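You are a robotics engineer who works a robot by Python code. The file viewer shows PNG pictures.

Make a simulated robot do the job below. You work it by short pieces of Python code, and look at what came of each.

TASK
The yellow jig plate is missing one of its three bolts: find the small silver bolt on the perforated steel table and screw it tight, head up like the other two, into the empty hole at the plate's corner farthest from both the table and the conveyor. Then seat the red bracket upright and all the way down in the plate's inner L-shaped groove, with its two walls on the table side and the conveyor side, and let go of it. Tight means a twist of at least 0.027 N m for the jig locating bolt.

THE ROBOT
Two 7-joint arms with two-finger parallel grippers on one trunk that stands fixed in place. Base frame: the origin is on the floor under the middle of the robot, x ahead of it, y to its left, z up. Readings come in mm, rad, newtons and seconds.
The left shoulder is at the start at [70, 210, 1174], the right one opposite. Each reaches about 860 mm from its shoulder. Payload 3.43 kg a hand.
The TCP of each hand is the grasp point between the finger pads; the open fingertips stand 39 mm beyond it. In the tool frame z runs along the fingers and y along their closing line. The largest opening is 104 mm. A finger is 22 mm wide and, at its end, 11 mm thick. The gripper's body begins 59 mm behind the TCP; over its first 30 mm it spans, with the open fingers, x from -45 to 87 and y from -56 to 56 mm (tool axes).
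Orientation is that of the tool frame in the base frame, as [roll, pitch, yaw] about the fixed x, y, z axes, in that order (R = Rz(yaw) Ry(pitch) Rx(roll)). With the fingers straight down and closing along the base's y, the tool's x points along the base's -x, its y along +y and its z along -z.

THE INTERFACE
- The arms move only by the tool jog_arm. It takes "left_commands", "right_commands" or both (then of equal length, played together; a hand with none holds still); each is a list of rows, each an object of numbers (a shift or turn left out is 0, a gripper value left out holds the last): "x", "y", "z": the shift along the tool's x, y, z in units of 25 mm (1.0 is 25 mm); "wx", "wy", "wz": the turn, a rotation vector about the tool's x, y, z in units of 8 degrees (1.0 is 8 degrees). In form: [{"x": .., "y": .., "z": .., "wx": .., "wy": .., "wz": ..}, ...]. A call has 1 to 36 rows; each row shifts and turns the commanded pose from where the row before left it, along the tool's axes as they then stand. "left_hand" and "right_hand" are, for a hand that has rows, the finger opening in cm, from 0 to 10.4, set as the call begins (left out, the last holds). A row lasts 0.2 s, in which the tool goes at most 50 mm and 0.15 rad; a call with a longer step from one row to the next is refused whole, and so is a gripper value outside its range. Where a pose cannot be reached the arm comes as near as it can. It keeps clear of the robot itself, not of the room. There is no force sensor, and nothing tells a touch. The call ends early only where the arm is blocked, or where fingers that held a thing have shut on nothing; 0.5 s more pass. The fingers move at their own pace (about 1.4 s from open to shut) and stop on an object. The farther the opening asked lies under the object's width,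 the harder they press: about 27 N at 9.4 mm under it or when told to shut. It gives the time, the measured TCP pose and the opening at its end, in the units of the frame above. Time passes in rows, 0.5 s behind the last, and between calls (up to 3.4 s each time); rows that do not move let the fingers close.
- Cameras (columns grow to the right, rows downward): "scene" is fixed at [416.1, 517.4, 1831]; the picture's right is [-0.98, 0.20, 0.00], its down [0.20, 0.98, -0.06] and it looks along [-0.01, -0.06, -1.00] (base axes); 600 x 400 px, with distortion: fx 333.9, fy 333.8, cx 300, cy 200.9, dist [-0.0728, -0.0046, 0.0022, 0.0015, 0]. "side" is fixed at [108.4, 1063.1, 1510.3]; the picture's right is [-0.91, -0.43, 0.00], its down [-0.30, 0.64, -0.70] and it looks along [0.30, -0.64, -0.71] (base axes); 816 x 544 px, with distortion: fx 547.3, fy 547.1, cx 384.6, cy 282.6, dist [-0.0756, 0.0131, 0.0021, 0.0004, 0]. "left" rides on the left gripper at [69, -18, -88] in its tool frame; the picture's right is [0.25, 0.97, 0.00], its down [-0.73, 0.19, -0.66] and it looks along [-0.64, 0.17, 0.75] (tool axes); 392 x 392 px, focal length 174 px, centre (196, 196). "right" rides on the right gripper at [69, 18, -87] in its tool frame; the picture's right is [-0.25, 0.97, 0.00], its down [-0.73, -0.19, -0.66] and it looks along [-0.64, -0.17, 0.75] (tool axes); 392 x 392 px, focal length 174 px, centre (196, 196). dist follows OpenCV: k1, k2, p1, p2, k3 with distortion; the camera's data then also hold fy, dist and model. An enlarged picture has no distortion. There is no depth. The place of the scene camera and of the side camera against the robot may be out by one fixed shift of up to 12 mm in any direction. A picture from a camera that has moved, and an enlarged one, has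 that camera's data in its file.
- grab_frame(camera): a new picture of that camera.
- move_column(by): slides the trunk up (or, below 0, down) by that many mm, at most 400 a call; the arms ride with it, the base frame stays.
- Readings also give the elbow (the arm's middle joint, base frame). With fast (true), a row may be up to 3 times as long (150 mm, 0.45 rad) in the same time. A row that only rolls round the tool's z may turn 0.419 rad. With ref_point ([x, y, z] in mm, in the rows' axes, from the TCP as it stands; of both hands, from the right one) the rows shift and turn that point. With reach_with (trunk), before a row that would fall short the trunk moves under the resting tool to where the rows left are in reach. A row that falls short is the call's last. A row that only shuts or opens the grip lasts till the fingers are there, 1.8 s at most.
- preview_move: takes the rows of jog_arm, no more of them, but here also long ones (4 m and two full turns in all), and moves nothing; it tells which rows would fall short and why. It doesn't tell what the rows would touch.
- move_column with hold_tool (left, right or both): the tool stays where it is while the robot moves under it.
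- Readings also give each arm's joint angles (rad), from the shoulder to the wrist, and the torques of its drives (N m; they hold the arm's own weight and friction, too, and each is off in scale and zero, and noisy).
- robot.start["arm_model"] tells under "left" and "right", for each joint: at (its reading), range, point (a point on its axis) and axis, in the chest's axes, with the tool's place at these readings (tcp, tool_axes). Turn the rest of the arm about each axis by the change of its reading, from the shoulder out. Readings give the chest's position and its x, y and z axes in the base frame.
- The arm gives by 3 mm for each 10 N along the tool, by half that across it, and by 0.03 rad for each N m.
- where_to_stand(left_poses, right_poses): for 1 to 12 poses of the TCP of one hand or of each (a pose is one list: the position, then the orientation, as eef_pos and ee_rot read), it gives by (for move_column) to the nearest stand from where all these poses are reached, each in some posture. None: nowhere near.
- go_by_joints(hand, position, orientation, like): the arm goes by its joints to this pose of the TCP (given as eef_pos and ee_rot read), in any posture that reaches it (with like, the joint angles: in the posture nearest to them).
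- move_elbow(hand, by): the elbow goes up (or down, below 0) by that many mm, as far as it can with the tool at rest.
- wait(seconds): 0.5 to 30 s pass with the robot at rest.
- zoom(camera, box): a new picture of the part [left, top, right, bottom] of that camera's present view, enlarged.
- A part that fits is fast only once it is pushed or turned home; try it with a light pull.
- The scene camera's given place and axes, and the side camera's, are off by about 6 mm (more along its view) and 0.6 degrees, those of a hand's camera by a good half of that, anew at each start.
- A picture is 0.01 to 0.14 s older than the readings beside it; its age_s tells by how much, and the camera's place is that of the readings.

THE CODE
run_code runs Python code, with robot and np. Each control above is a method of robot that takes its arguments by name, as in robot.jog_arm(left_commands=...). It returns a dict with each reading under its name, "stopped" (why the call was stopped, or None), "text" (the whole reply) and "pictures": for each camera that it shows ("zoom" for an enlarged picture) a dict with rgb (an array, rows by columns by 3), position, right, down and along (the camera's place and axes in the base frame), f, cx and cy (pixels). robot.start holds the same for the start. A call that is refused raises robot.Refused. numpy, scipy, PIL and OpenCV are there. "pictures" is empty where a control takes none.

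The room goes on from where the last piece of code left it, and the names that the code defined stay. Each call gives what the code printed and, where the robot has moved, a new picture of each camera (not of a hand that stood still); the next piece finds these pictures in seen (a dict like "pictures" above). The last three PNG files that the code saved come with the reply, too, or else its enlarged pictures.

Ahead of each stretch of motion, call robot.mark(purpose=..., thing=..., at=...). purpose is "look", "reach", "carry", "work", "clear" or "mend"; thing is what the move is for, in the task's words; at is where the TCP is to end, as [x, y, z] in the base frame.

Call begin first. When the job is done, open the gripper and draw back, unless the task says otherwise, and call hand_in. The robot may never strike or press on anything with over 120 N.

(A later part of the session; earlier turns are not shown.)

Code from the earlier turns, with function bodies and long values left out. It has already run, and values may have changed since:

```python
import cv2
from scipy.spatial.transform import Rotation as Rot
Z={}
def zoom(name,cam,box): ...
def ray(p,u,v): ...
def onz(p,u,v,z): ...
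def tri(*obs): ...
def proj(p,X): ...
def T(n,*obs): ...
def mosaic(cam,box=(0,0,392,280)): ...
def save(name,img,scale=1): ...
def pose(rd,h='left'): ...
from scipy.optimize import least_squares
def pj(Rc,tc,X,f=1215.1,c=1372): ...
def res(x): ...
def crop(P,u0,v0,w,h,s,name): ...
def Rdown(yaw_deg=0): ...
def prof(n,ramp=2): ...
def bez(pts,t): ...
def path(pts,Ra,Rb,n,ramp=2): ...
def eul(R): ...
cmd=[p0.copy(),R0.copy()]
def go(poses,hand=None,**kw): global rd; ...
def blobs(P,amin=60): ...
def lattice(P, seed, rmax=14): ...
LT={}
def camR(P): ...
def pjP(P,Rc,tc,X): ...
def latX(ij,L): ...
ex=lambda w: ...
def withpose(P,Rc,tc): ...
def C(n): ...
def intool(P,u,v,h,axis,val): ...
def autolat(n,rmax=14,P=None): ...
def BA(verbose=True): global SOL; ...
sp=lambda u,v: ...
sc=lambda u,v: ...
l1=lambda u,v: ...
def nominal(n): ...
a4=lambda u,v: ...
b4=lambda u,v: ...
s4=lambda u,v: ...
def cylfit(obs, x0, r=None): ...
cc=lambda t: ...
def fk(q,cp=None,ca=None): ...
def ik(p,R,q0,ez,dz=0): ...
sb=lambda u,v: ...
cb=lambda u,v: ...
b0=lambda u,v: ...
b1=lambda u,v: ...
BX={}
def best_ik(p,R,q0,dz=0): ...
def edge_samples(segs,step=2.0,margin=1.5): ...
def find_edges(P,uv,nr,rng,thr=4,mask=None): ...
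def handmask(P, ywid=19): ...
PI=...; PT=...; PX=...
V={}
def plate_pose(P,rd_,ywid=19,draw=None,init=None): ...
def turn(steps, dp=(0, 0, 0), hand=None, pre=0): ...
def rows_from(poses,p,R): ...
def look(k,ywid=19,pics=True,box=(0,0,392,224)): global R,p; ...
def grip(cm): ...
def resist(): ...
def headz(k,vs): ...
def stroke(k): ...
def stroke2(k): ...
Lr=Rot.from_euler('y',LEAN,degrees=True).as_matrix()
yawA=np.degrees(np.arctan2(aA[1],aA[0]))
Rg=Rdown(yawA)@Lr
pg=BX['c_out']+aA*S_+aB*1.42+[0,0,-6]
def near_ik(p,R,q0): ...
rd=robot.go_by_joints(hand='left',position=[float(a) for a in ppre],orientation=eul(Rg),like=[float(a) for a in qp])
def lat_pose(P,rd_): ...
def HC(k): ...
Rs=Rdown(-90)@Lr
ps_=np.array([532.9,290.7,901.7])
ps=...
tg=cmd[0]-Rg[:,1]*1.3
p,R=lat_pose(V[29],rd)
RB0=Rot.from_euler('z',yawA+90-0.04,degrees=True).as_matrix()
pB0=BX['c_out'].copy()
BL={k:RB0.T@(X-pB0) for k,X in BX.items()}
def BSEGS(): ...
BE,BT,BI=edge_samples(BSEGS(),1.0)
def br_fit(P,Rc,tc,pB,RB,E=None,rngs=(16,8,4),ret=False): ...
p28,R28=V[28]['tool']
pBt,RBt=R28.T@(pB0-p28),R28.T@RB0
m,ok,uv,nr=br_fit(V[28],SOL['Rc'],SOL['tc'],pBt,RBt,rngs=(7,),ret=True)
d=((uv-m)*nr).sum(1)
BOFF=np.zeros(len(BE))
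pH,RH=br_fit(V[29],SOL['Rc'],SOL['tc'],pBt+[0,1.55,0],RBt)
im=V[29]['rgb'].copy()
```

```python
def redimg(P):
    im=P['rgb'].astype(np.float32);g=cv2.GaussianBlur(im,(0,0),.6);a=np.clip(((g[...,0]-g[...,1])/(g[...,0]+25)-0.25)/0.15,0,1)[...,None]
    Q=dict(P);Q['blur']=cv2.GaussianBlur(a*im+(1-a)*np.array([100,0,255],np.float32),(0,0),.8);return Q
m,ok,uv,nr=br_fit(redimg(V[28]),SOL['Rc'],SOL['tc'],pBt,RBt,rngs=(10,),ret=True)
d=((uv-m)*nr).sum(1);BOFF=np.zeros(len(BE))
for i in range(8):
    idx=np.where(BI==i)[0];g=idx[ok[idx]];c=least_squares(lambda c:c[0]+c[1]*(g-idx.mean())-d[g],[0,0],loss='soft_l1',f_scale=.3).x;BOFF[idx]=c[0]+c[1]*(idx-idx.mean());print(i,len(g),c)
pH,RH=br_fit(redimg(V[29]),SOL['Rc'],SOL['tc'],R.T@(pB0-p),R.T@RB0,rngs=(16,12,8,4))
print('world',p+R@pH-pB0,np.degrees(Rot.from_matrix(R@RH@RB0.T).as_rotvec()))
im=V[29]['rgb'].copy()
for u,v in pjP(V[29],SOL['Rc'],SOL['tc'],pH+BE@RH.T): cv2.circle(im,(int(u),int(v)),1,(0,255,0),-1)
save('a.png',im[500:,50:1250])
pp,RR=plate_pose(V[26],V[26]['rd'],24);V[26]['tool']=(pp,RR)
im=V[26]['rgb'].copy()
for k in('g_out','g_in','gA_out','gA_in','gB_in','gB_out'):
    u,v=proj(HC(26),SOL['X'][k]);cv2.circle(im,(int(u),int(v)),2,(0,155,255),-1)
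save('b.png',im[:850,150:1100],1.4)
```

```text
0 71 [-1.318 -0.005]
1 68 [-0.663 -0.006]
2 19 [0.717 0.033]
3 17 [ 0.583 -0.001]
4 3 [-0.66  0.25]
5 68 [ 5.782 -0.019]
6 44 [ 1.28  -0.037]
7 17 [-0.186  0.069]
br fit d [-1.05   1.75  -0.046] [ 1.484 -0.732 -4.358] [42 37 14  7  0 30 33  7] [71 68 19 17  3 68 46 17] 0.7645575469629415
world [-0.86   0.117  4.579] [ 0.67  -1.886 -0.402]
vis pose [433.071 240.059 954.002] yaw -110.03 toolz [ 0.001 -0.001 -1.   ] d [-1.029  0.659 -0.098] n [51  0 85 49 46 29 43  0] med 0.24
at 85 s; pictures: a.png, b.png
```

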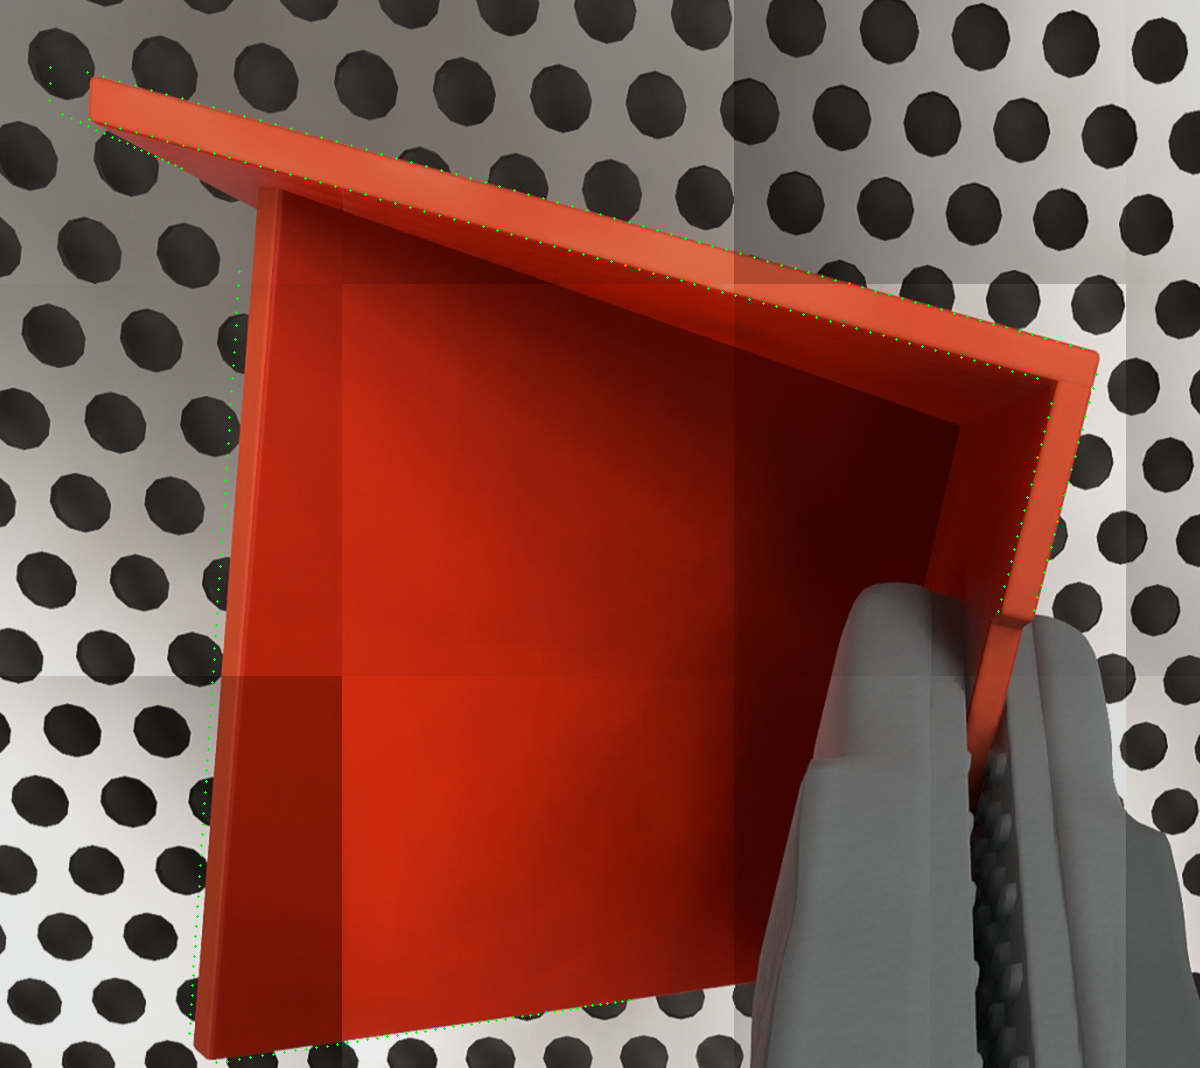

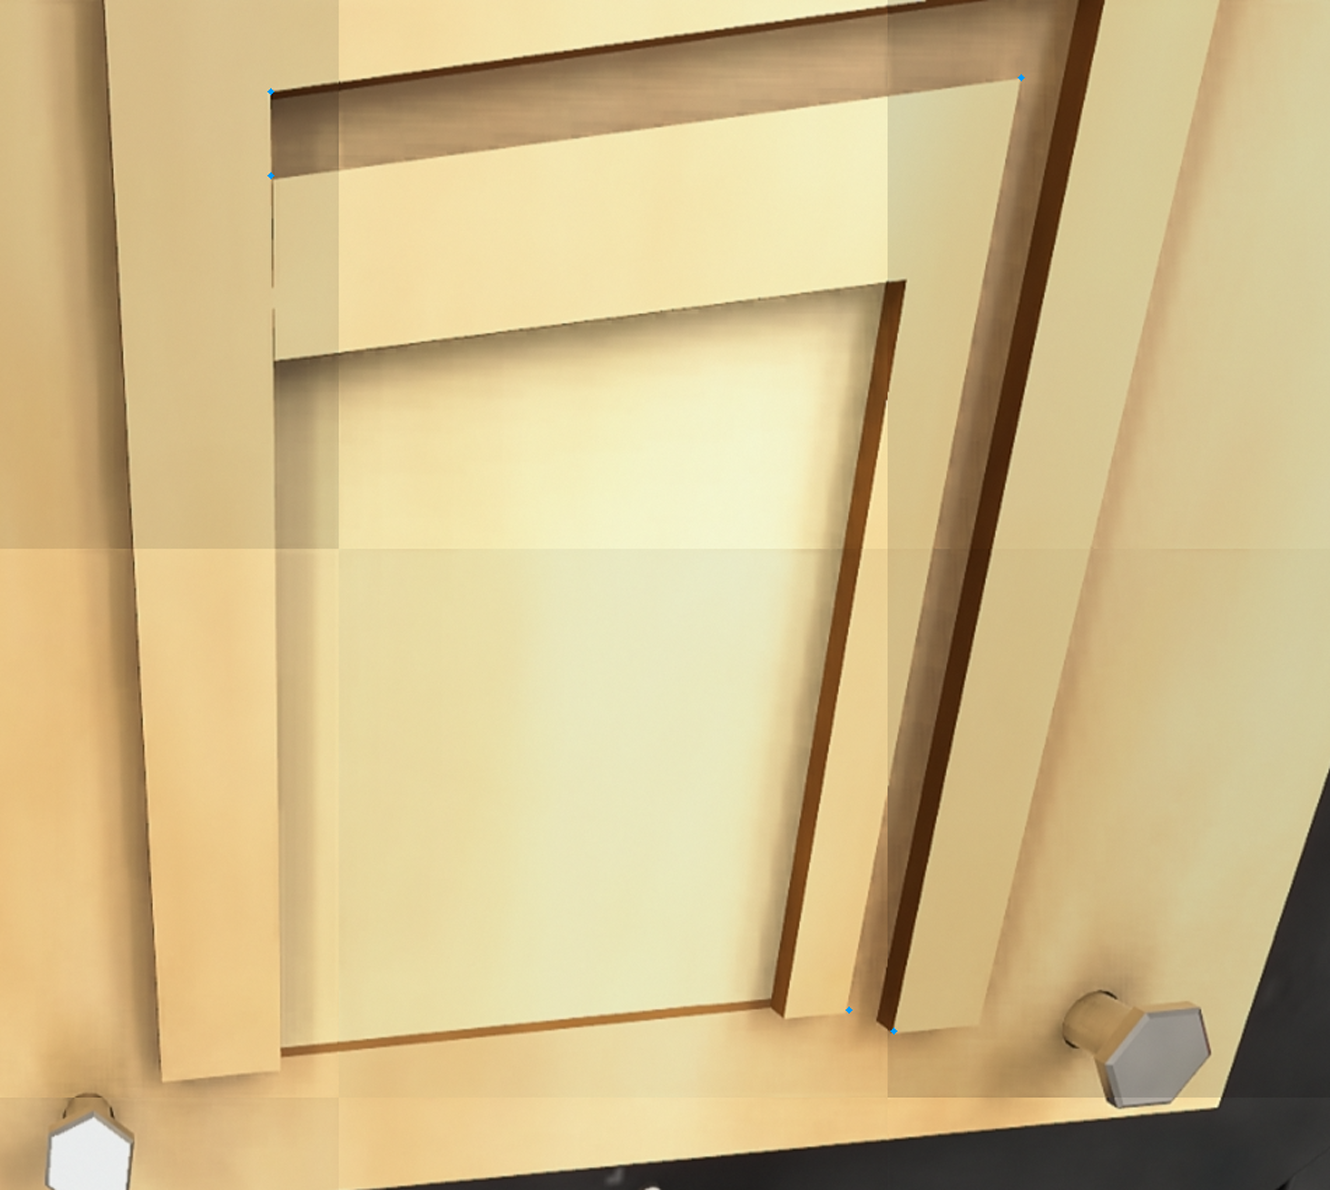

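```python
KP=np.array([(-73.8,0,0),(-73.8,-2.8,0),(0,0,0),(-2.8,-2.8,0),BL['sh_tip'],(-2.8,-2.8,-61.1)])
print(pjP(V[28],SOL['Rc'],SOL['tc'],pBt+KP@RBt.T))
uv29=np.array([(91,76),(90,120),(1102,351),(1056,381),(210,1060),(960,426)])+[50,500]
print(pjP(V[29],SOL['Rc'],SOL['tc'],R.T@(pB0-p)+KP@(R.T@RB0).T)-uv29)
s=least_squares(lambda x:(pjP(V[29],SOL['Rc'],SOL['tc'],pBt+x[3:]+KP@(ex(x[:3])@RBt).T)-uv29).ravel(),np.zeros(6));print(np.degrees(s.x[:3]),s.x[3:],s.fun)
pH,RH=br_fit(redimg(V[29]),SOL['Rc'],SOL['tc'],pBt+s.x[3:],ex(s.x[:3])@RBt,rngs=(12,9))
print('world',p+R@pH-pB0,np.degrees(Rot.from_matrix(R@RH@RB0.T).as_rotvec()))
im=V[28]['rgb'].copy()
for u,v in pjP(V[28],SOL['Rc'],SOL['tc'],pBt+np.r_[BE,KP]@RBt.T): cv2.circle(im,(int(u),int(v)),1,(0,255,0),-1)
save('a.png',im[500:,442:1642])
```

```text
[[ 502.81   567.671]
 [ 501.277  612.75 ]
 [1525.289  845.87 ]
 [1482.163  874.203]
 [ 637.526 1562.842]
 [1391.802  921.752]]
[[-0.977  6.481]
 [-1.744  6.944]
 [-3.093  5.684]
 [ 0.119  3.692]
 [ 5.9    5.053]
 [ 0.602  1.421]]
[-0.127 -0.174  0.17 ] [-0.345  1.527  0.627] [ 0.286 -1.457 -0.72  -1.007 -2.565  1.688  0.609 -0.45   2.458  1.1
  0.609  1.025]
br fit d [-0.717  1.553 -0.082] [ 0.956 -0.554 -3.673] [39 38 15  8  0 46 31  8] [71 68 19 17  3 68 46 17] 0.8077339213887211
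world [-0.663  0.099  3.624] [ 0.515 -1.393 -0.405]
at 85 s; pictures: a.png
```

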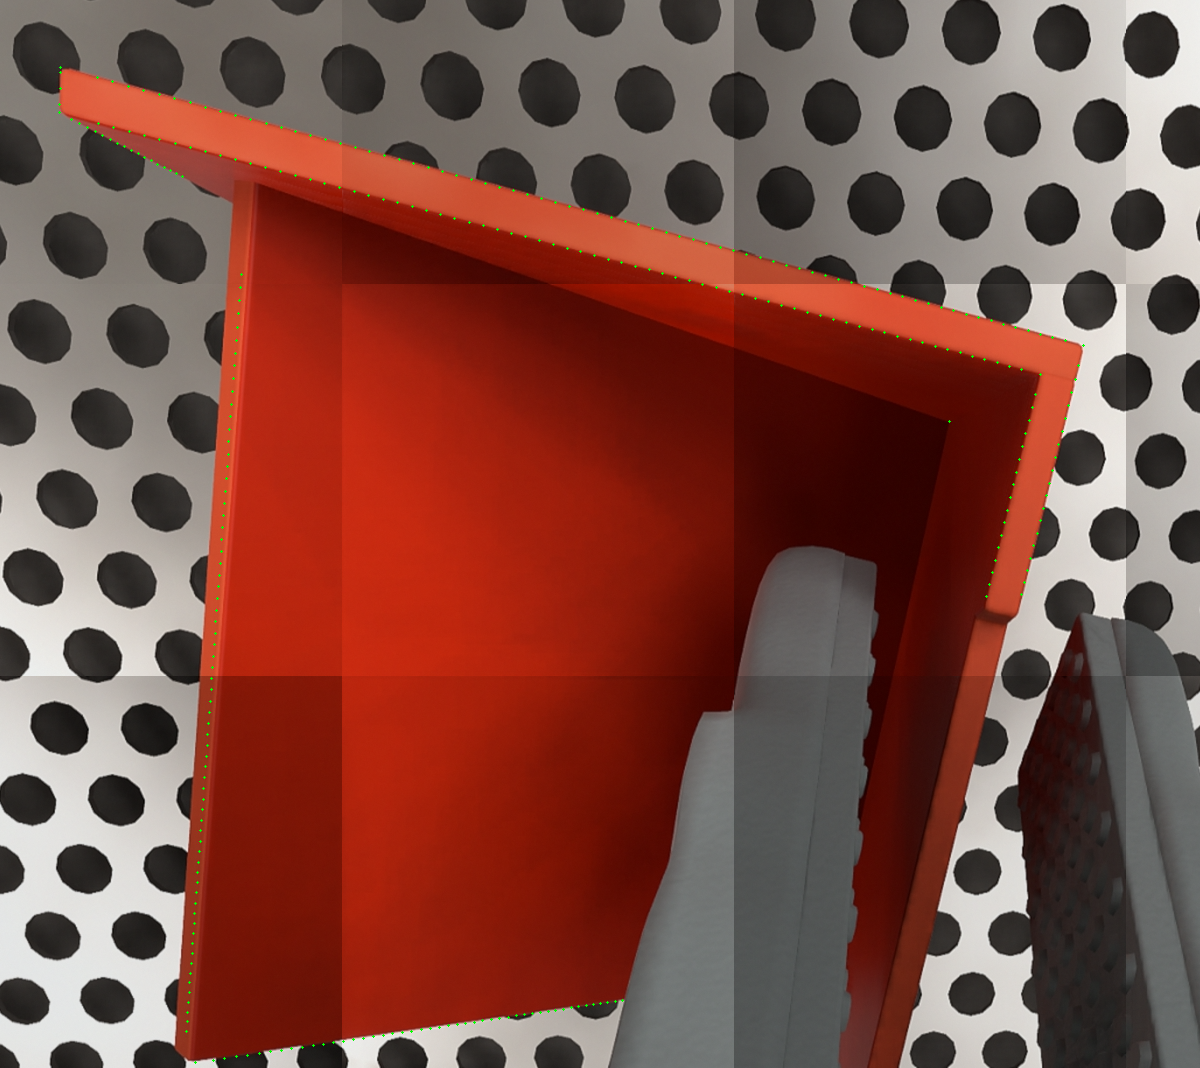

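```python
BE[BI==5,0]-=1.0
m,ok,uv,nr=br_fit(redimg(V[28]),SOL['Rc'],SOL['tc'],pBt,RBt,rngs=(10,),ret=True)
d=((uv-m)*nr).sum(1);BOFF=np.zeros(len(BE))
for i in range(8):
    idx=np.where(BI==i)[0];g=idx[ok[idx]];c=least_squares(lambda c:c[0]+c[1]*(g-idx.mean())-d[g],[0,0],loss='soft_l1',f_scale=.3).x;BOFF[idx]=c[0]+c[1]*(idx-idx.mean())
print(BOFF[BI==5][[0,-1]])
pH,RH=br_fit(redimg(V[29]),SOL['Rc'],SOL['tc'],pBt+s.x[3:],ex(s.x[:3])@RBt,rngs=(12,8))
print('world',p+R@pH-pB0,np.degrees(Rot.from_matrix(R@RH@RB0.T).as_rotvec()))
HB=107.6;RBs=Rot.from_euler('z',0.03,degrees=True).as_matrix();pBs=np.array([534.3,330.65,800+HB])
def tool_for(pB,RB): 
    Q=RB@RH.T;return pB-Q@pH,Q
ps_,Rs=tool_for(pBs,RBs);print(ps_,np.degrees(Rot.from_matrix(Rs@(Rdown(-90)@Lr).T).as_rotvec()))
CARRY=path([p,p+[-5,-8,130],ps_+[0,20,130],ps_+[0,0,20]],R,Rs,22,5)
print(robot.preview_move(left_commands=rows_from(CARRY+path([ps_+[0,0,20],ps_-[0,0,4]],Rs,Rs,3),p,R))['text'])
print(np.array([a+b@pH-[0,0,HB] for a,b in CARRY]).round(0))
```

```text
[-0.078  1.008]
br fit d [ 0.093  0.209 -0.012] [-0.001  0.064 -0.106] [59 68 15 17  3 54 33 17] [71 68 19 17  3 68 46 17] 0.2464156704248046
world [ 0.211  0.165 -0.017] [ 0.009  0.067 -0.125]
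[533.005 290.546 900.997] [-0.166  0.049 -0.042]
every row is in reach
[[436. 832. 801.]
 [436. 829. 812.]
 [436. 821. 827.]
 [439. 805. 843.]
 [444. 782. 858.]
 [450. 752. 871.]
 [456. 720. 880.]
 [463. 688. 887.]
 [470. 655. 892.]
 [477. 623. 896.]
 [484. 590. 898.]
 [491. 557. 898.]
 [498. 524. 897.]
 [505. 491. 894.]
 [512. 458. 889.]
 [518. 425. 883.]
 [525. 393. 873.]
 [529. 367. 861.]
 [533. 349. 849.]
 [534. 337. 836.]
 [534. 332. 826.]
 [534. 331. 820.]]
at 85 s; pictures: scene, side
```

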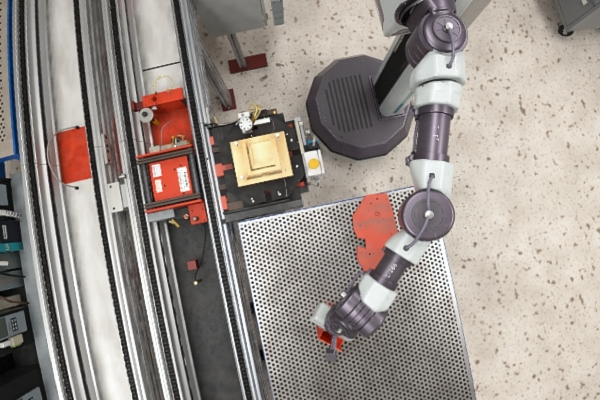

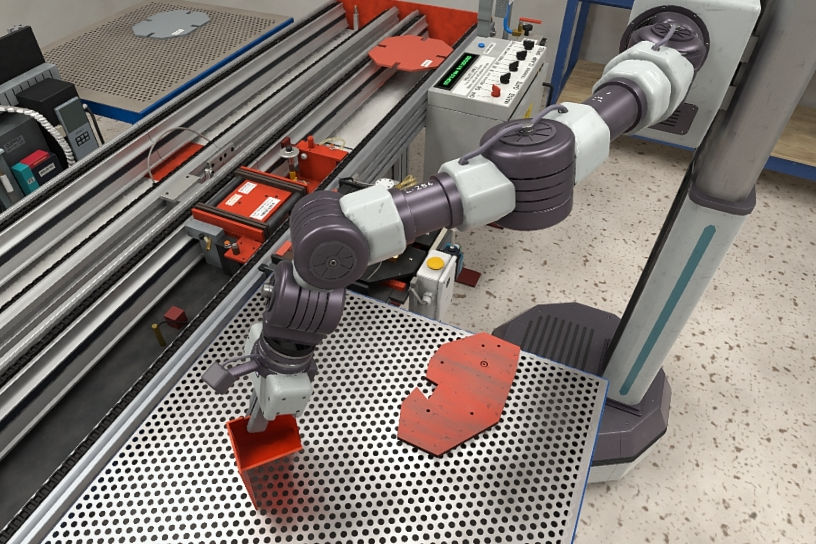

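```python
cmd[0],cmd[1]=p.copy(),R.copy()
robot.mark(purpose='carry',thing='red bracket into the inner L-shaped groove',at=[float(a) for a in ps_])
go(CARRY)
V[30]=mosaic('left',(0,0,336,280));V[30]['rd']=rd
save('a.png',V[30]['rgb'],.5)
zoom('side_s1','side',[305,155,455,260]);save('b.png',Z['side_s1']['rgb'],1.5)
zoom('scene_s1','scene',[210,115,310,200]);save('c.png',Z['scene_s1']['rgb'],1.5)
```

```text
t 90.0 stop None pos [532.  290.1 921.8] err [-1.005 -0.446  0.803] roterr(deg,base) [-0.025 -0.184 -0.066] open 2.9
  q [1.972, 0.365, -2.339, 1.649, -1.344, 0.159, 1.143] tau [22.0, -0.59, 5.12, -2.59, -0.85, -0.2, 0.08] chest [4.9, 1.4, 1174.2]
side_s1 (542, 816, 3) 2798.3 431.8 657.4 [ 108.4 1063.1 1510.3]
scene_s1 (396, 600, 3) 1534.1 486.4 400.0 [ 416.1  517.4 1831. ]
at 90 s; pictures: scene, left, side, a.png, b.png, c.png
```

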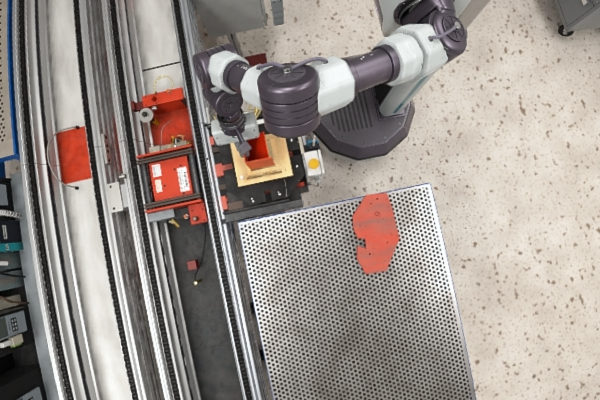

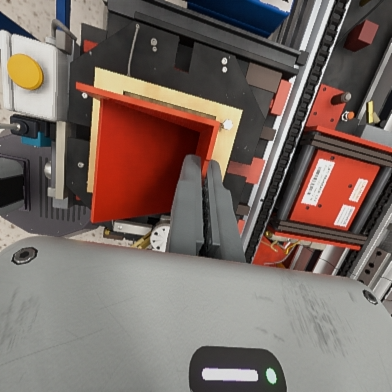

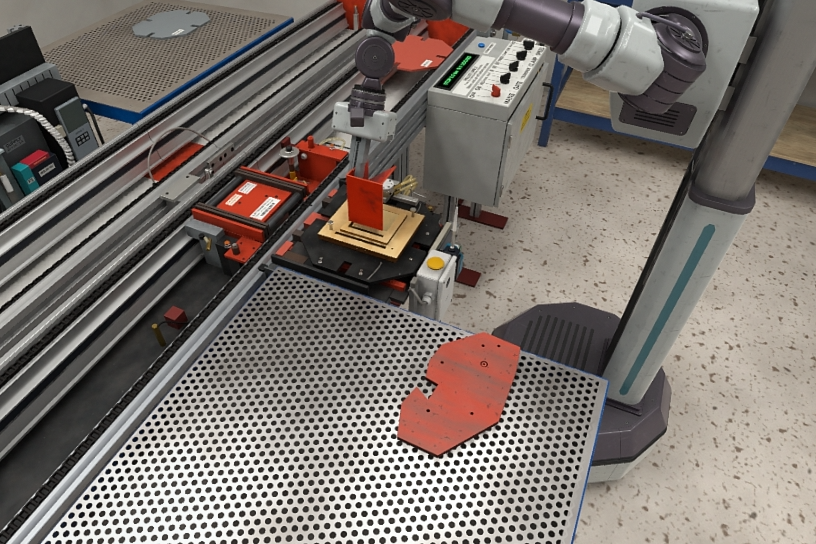

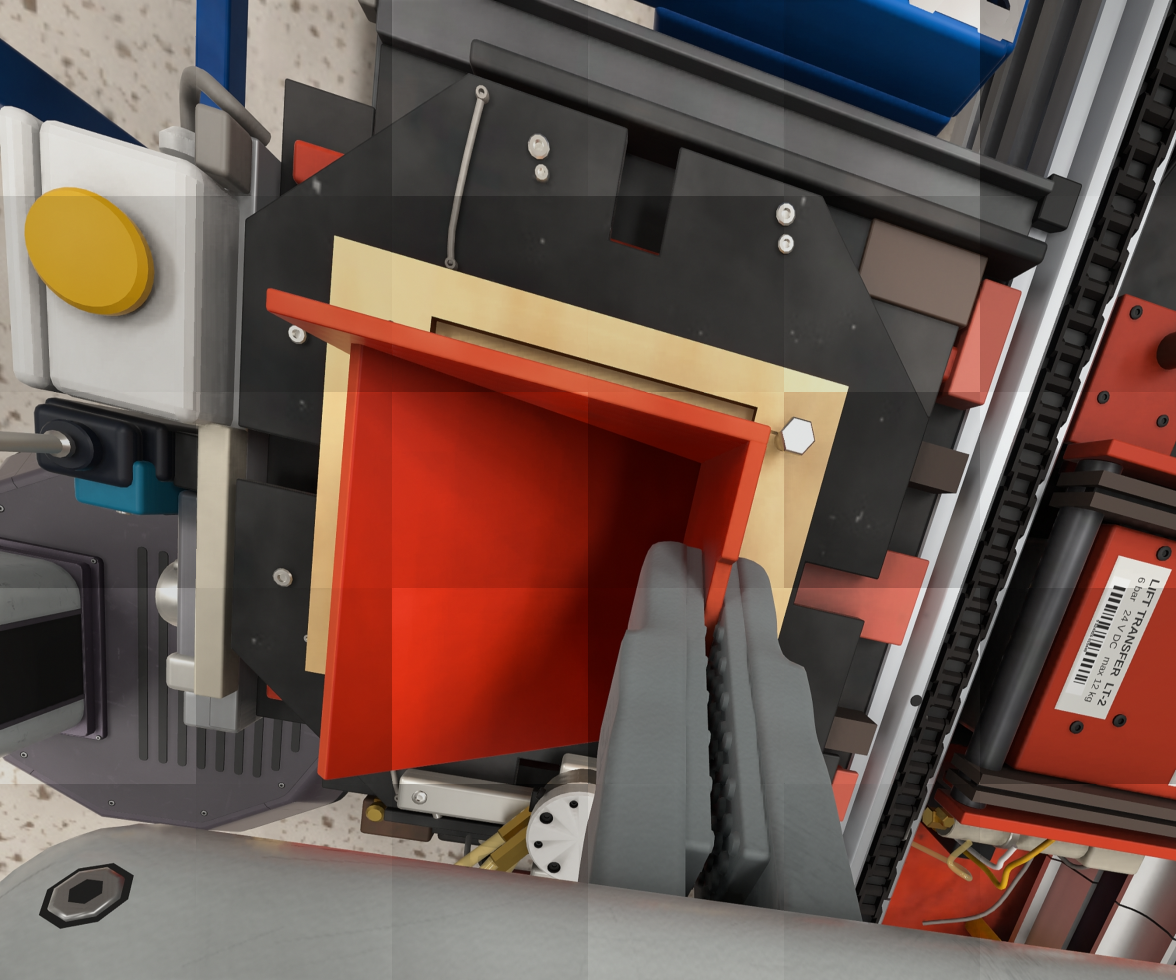

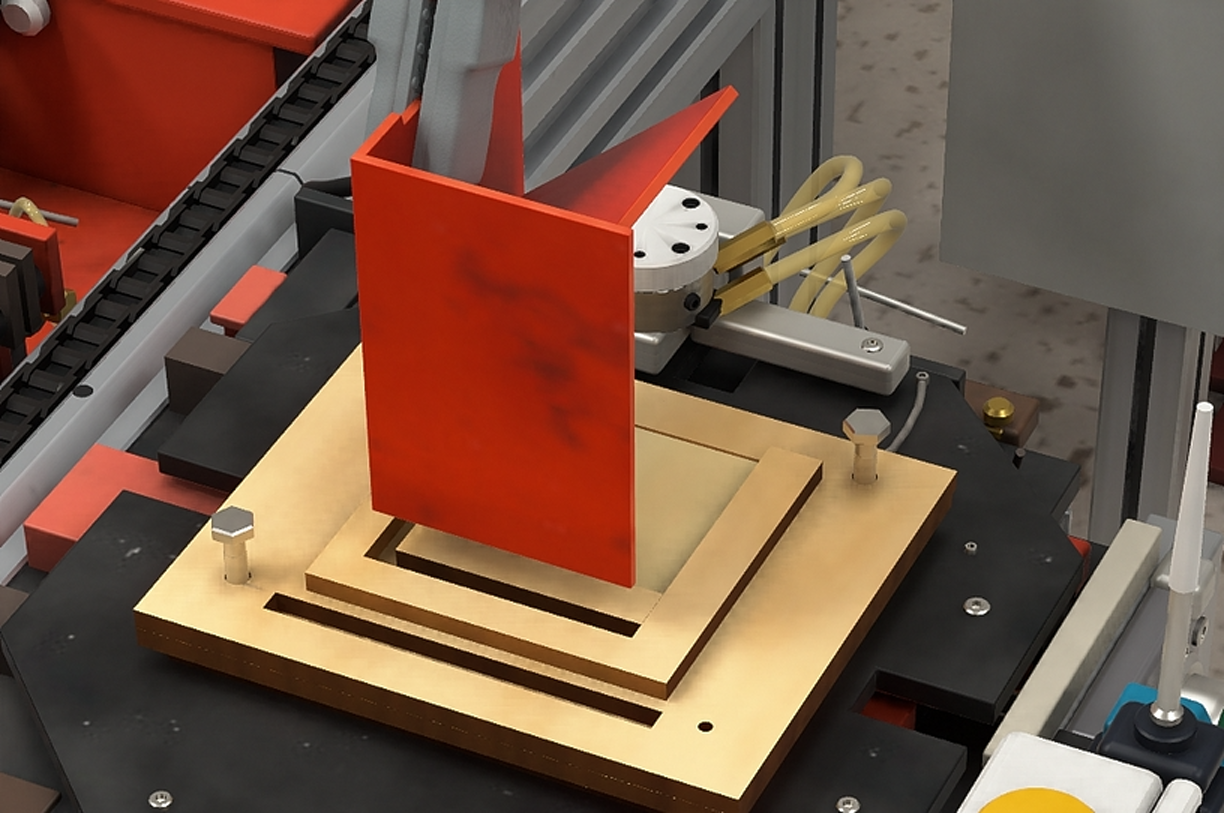

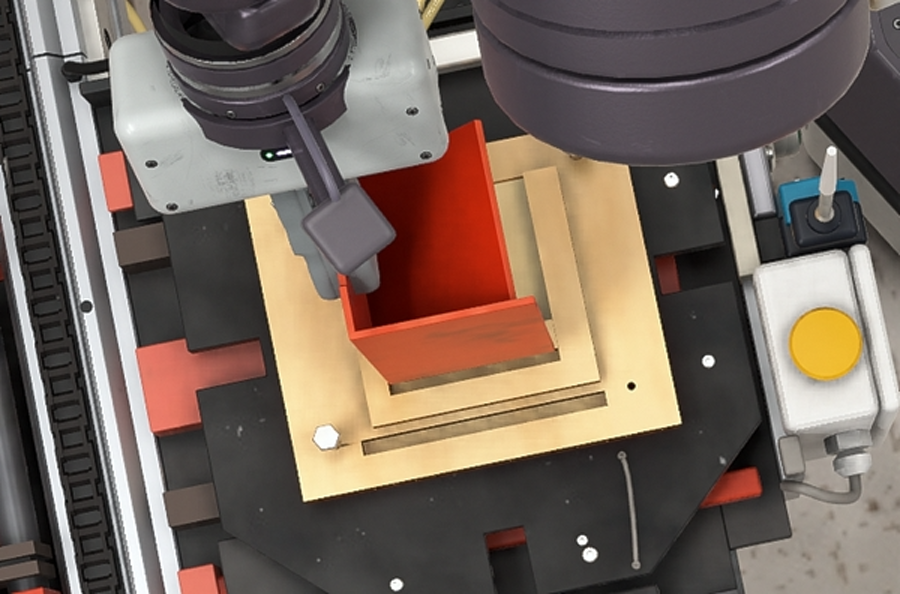

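```python
_PX,_PT,_PI=PX,PT,PI
sel=np.isin(PI,[0,1,2,3]);PX,PT,PI=PX[sel],PT[sel],PI[sel]
_hm=handmask
def handmask(P,ywid=19):
    m0=_hm(P,ywid);hull=cv2.convexHull(pjP(P,SOL['Rc'],SOL['tc'],pH+np.r_[BE,KP,[(0,-85,0),(0,-85,-61)]]@RH.T).astype(np.float32))
    g=P['rgb'].astype(np.float32);red=cv2.dilate((((g[...,0]-g[...,1])/(g[...,0]+25))>.4).astype(np.uint8),np.ones((25,25),np.uint8))
    def m(uv):
        i=np.clip(uv.astype(int),0,[red.shape[1]-1,red.shape[0]-1]);return m0(uv)&(red[i[:,1],i[:,0]]==0)
    return m
BOT=np.array([(0,0,-HB),(-73.8,0,-HB),(0,-85,-HB)])
def brlook(k):
    global p,R,pH2,RH2,pB,RB
    p,R=plate_pose(V[k],rd,14);V[k]['tool']=(p,R)
    pH2,RH2=br_fit(redimg(V[k]),SOL['Rc'],SOL['tc'],pH,RH,rngs=(10,7))
    pB,RB=p+R@pH2,R@RH2
    print('bracket rot',np.degrees(Rot.from_matrix(RB).as_rotvec()),'top',pB,'\nbottom',pB+BOT@RB.T)
brlook(30)
print('rigid',p+R@pH+BOT@(R@RH).T)
for a,b in(((373,511),(389,384)),((631,587),(556,349)),((351,158),(349,337)),((629,235),(536,303))):
    print(tri((C('side_s1'),a[0]/1.5,a[1]/1.5),(C('scene_s1'),b[0]/1.5,b[1]/1.5)))
def over(n,s,box,name):
    im=cv2.resize(Z[n]['rgb'],None,fx=s,fy=s,interpolation=cv2.INTER_CUBIC)
    for X in pB+np.r_[BOT,BOT*[1,1,0]]@RB.T:
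        u,v=proj(C(n),X)*s;cv2.circle(im,(int(u),int(v)),2,(0,255,0),-1)
    for k in('g_out','gB_out'):
        u,v=proj(C(n),SOL['X'][k])*s;cv2.circle(im,(int(u),int(v)),2,(0,155,255),-1)
    save(name,im[box[1]*s:box[3]*s,box[0]*s:box[2]*s])
over('side_s1',3,(200,10,520,460),'a.png');over('scene_s1',5,(200,160,420,300),'b.png')
```

```text
vis pose [532.583 289.68  920.777] yaw -90.11 toolz [-0.     0.422 -0.907] d [ 0.583 -0.42  -1.023] n [63 85  2 31  0  0  0  0] med 0.02
br fit d [ 0.158 -0.26   0.14 ] [-0.168  0.099  0.344] [69 65 17 17  1 64 45 13] [71 68 19 17  3 68 46 17] 0.25707035417353524
bracket rot [-0.135  0.215 -0.07 ] top [534.006 329.76  927.085] 
bottom [[533.602 329.507 819.486]
 [459.803 329.597 819.762]
 [533.5   244.507 819.687]]
rigid [[533.884 330.003 819.868]
 [460.084 330.015 819.884]
 [533.87  245.003 819.682]]
(array([533.736, 329.529, 819.621]), [0.16365440113682106, 0.16365440113674526])
(array([459.575, 329.549, 820.498]), [0.37798313109203235, 0.377983131091946])
(array([533.525, 328.609, 927.081]), [0.14985387883488857, 0.1498538788350659])
(array([459.143, 330.345, 928.111]), [0.03174243631447016, 0.03174243631444258])
at 90 s; pictures: a.png, b.png
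```

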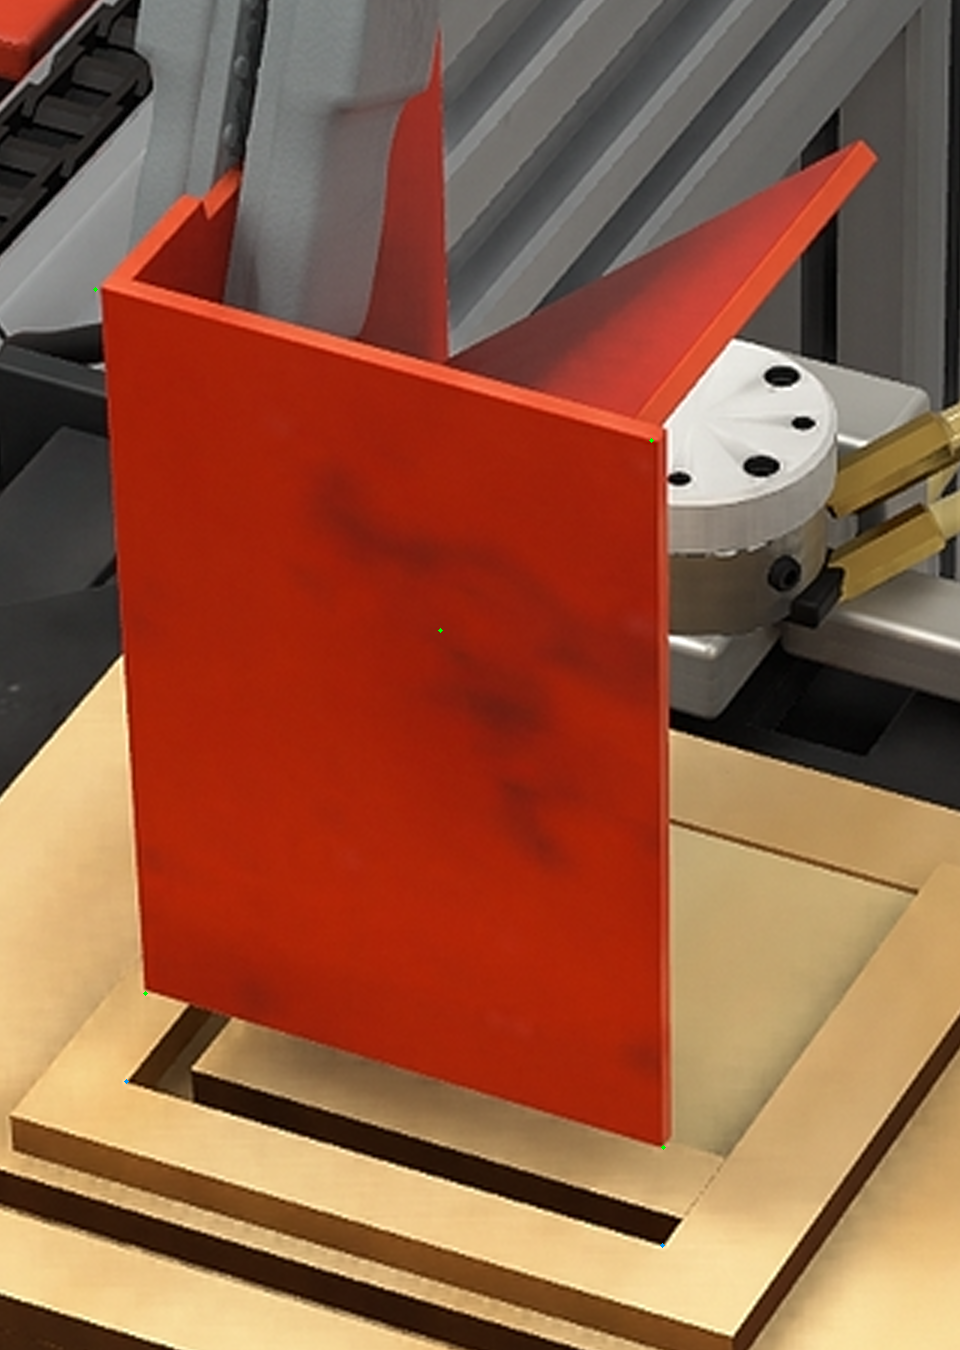

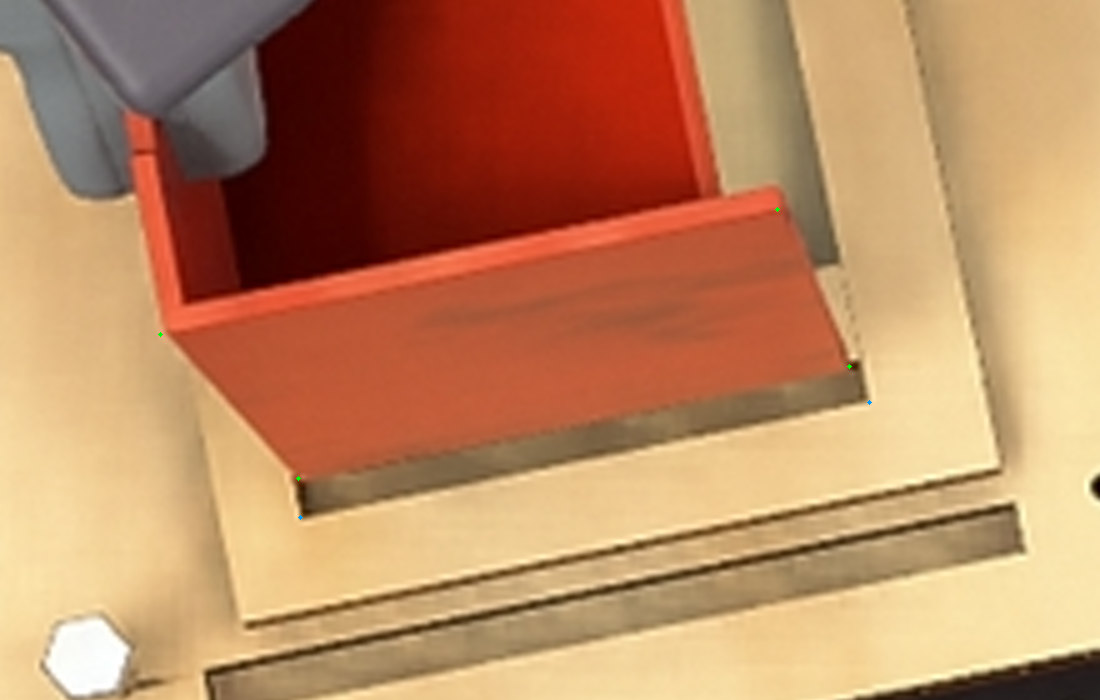

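```python
tg=cmd[0]+[0.65,1.05,-11.5]
go(path([cmd[0],[tg[0],tg[1],cmd[0][2]-3],tg],cmd[1],cmd[1],4,1))
V[31]=mosaic('left',(56,56,280,224));brlook(31);print('rigid',p+R@pH+BOT@(R@RH).T)
zoom('side_s2','side',[305,155,455,260]);zoom('scene_s2','scene',[210,115,310,200])
over('side_s2',3,(200,280,520,460),'a.png');over('scene_s2',5,(200,160,420,300),'b.png')
```

```text
t 91.2 stop None pos [533.7 293.  909.6] err [0.045 1.404 0.103] roterr(deg,base) [-0.025 -0.184 -0.066] open 2.9
  q [1.95, 0.367, -2.344, 1.635, -1.332, 0.143, 1.14] tau [21.08, -1.42, 4.86, -2.72, -0.85, -0.18, 0.01] chest [4.8, 1.4, 1174.2]
vis pose [533.85  292.048 910.179] yaw -90.12 toolz [-0.001  0.422 -0.907] d [ 0.15  -0.952  0.579] n [64 85  5 31  0  0  0  0] med 0.01
br fit d [ 0.093 -0.208  0.108] [-0.128  0.08   0.231] [70 61 19 17  1 60 46 10] [71 68 19 17  3 68 46 17] 0.2993237797129988
bracket rot [-0.088  0.184 -0.057] top [535.251 332.118 916.601] 
bottom [[534.905 331.954 809.001]
 [461.105 332.028 809.239]
 [534.82  246.954 809.132]]
rigid [[535.07  332.362 809.265]
 [461.27  332.361 809.335]
 [535.071 247.362 809.087]]
side_s2 (542, 816, 3) 2798.3 431.8 657.4 [ 108.4 1063.1 1510.3]
scene_s2 (396, 600, 3) 1534.1 486.4 400.0 [ 416.1  517.4 1831. ]
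at 91 s; pictures: scene, left, side, a.png, b.png
```

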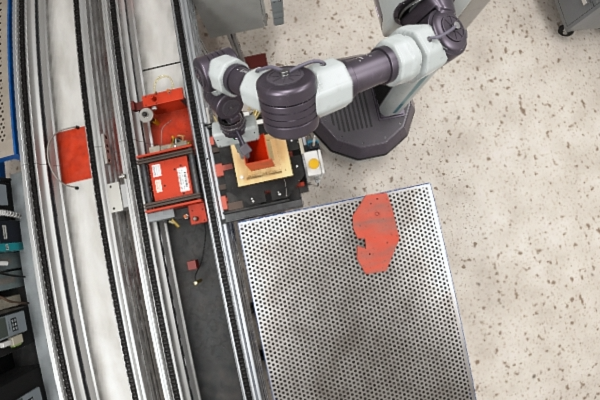

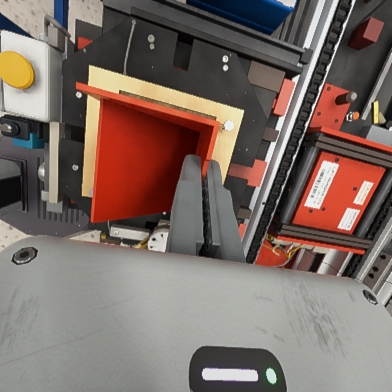

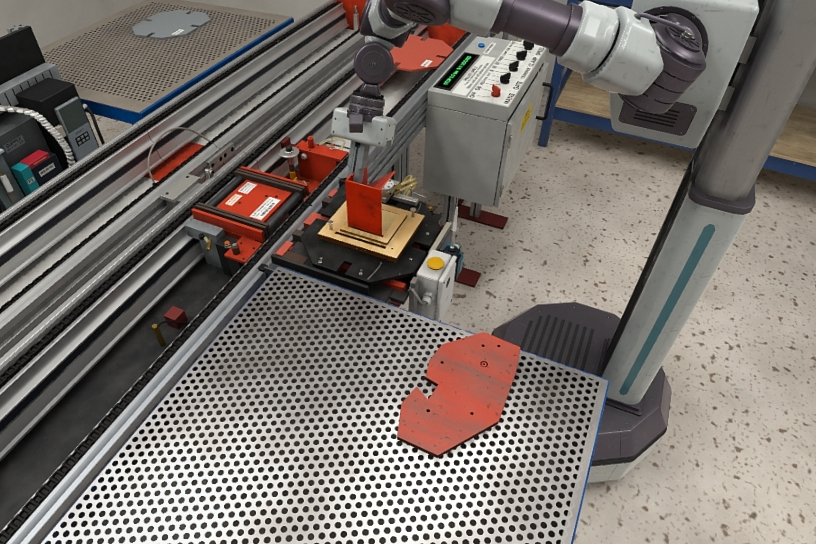

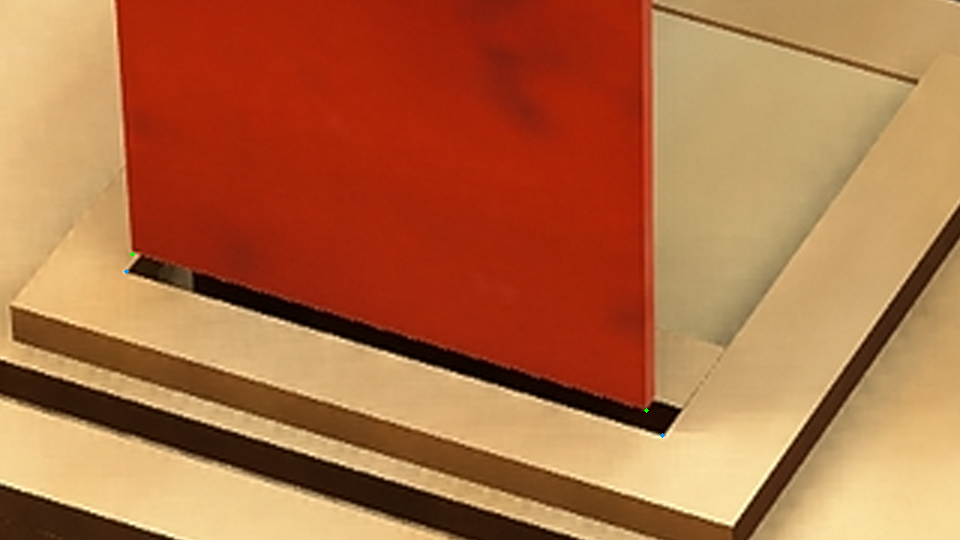

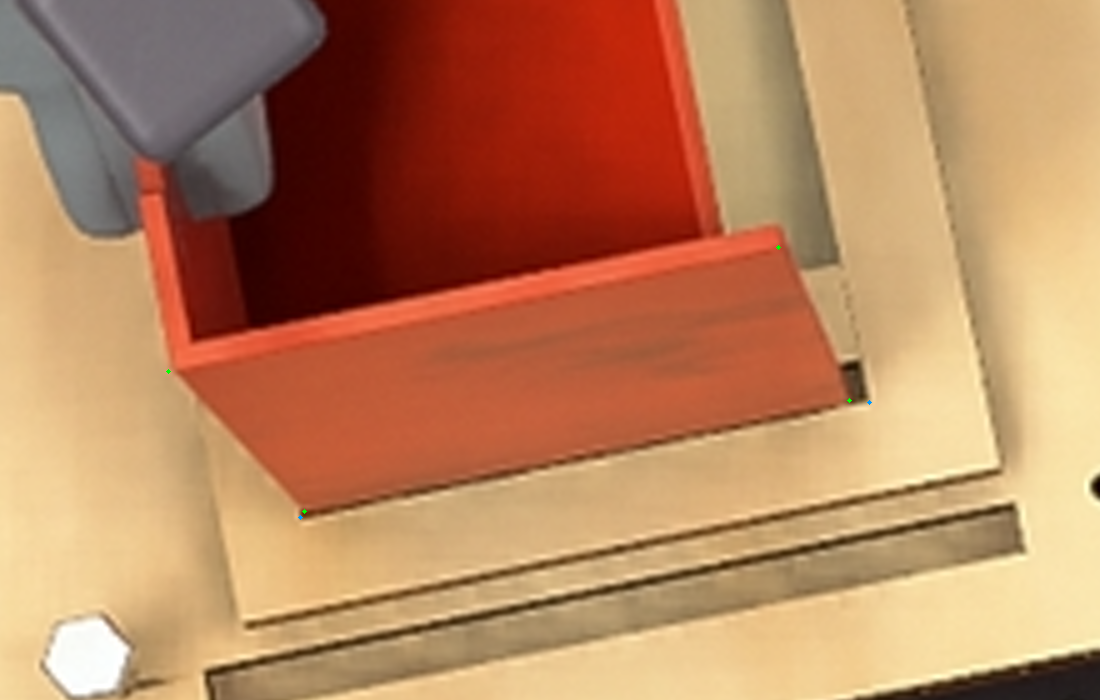

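```python
robot.mark(purpose='work',thing='seat the red bracket in the groove',at=[533.2,290.6,901])
c0=cmd[0].copy()
go([(c0+[-0.45,-1.05,dz_],cmd[1]) for dz_ in(-0.7,-2,-4,-6,-8,-9.7,-10.7)])
V[32]=mosaic('left',(56,56,280,224));brlook(32);print('rigid',p+R@pH+BOT@(R@RH).T)
zoom('side_s3','side',[305,155,455,260]);zoom('scene_s3','scene',[210,115,310,200])
over('side_s3',3,(200,280,520,460),'a.png');over('scene_s3',5,(200,160,420,300),'b.png')
zoom('r_s3','right',[300,60,392,152]);save('c.png',Z['r_s3']['rgb'],2.5)
```

```text
t 92.8 stop None pos [532.6 291.6 901.2] err [-0.605  1.054  2.403] roterr(deg,base) [ 0.089 -0.132 -0.042] open 2.9
  q [1.927, 0.363, -2.346, 1.627, -1.323, 0.127, 1.143] tau [21.01, -0.14, 4.09, -2.45, -0.47, 0.0, 0.0] chest [4.7, 1.3, 1174.2]
vis pose [533.587 291.253 900.631] yaw -90.16 toolz [-0.001  0.423 -0.906] d [ 0.987 -0.347 -0.569] n [64 85  6 34  0  0  0  0] med 0.02
br fit d [ 0.198 -0.206  0.149] [-0.139  0.103  0.259] [70 60 19 17  1 62 46  5] [71 68 19 17  3 68 46 17] 0.2283452400357786
bracket rot [ 0.007  0.293 -0.091] top [535.039 331.313 907.088] 
bottom [[534.489 331.326 799.489]
 [460.69  331.444 799.866]
 [534.353 246.326 799.48 ]]
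rigid [[534.843 331.729 799.782]
 [461.043 331.78  799.846]
 [534.784 246.729 799.467]]
side_s3 (542, 816, 3) 2798.3 431.8 657.4 [ 108.4 1063.1 1510.3]
scene_s3 (396, 600, 3) 1534.1 486.4 400.0 [ 416.1  517.4 1831. ]
r_s3 (392, 392, 3) 739.6 -443.1 579.5 [ 307.4   32.8 1245.4]
at 93 s; pictures: scene, left, side, a.png, b.png, c.png
```

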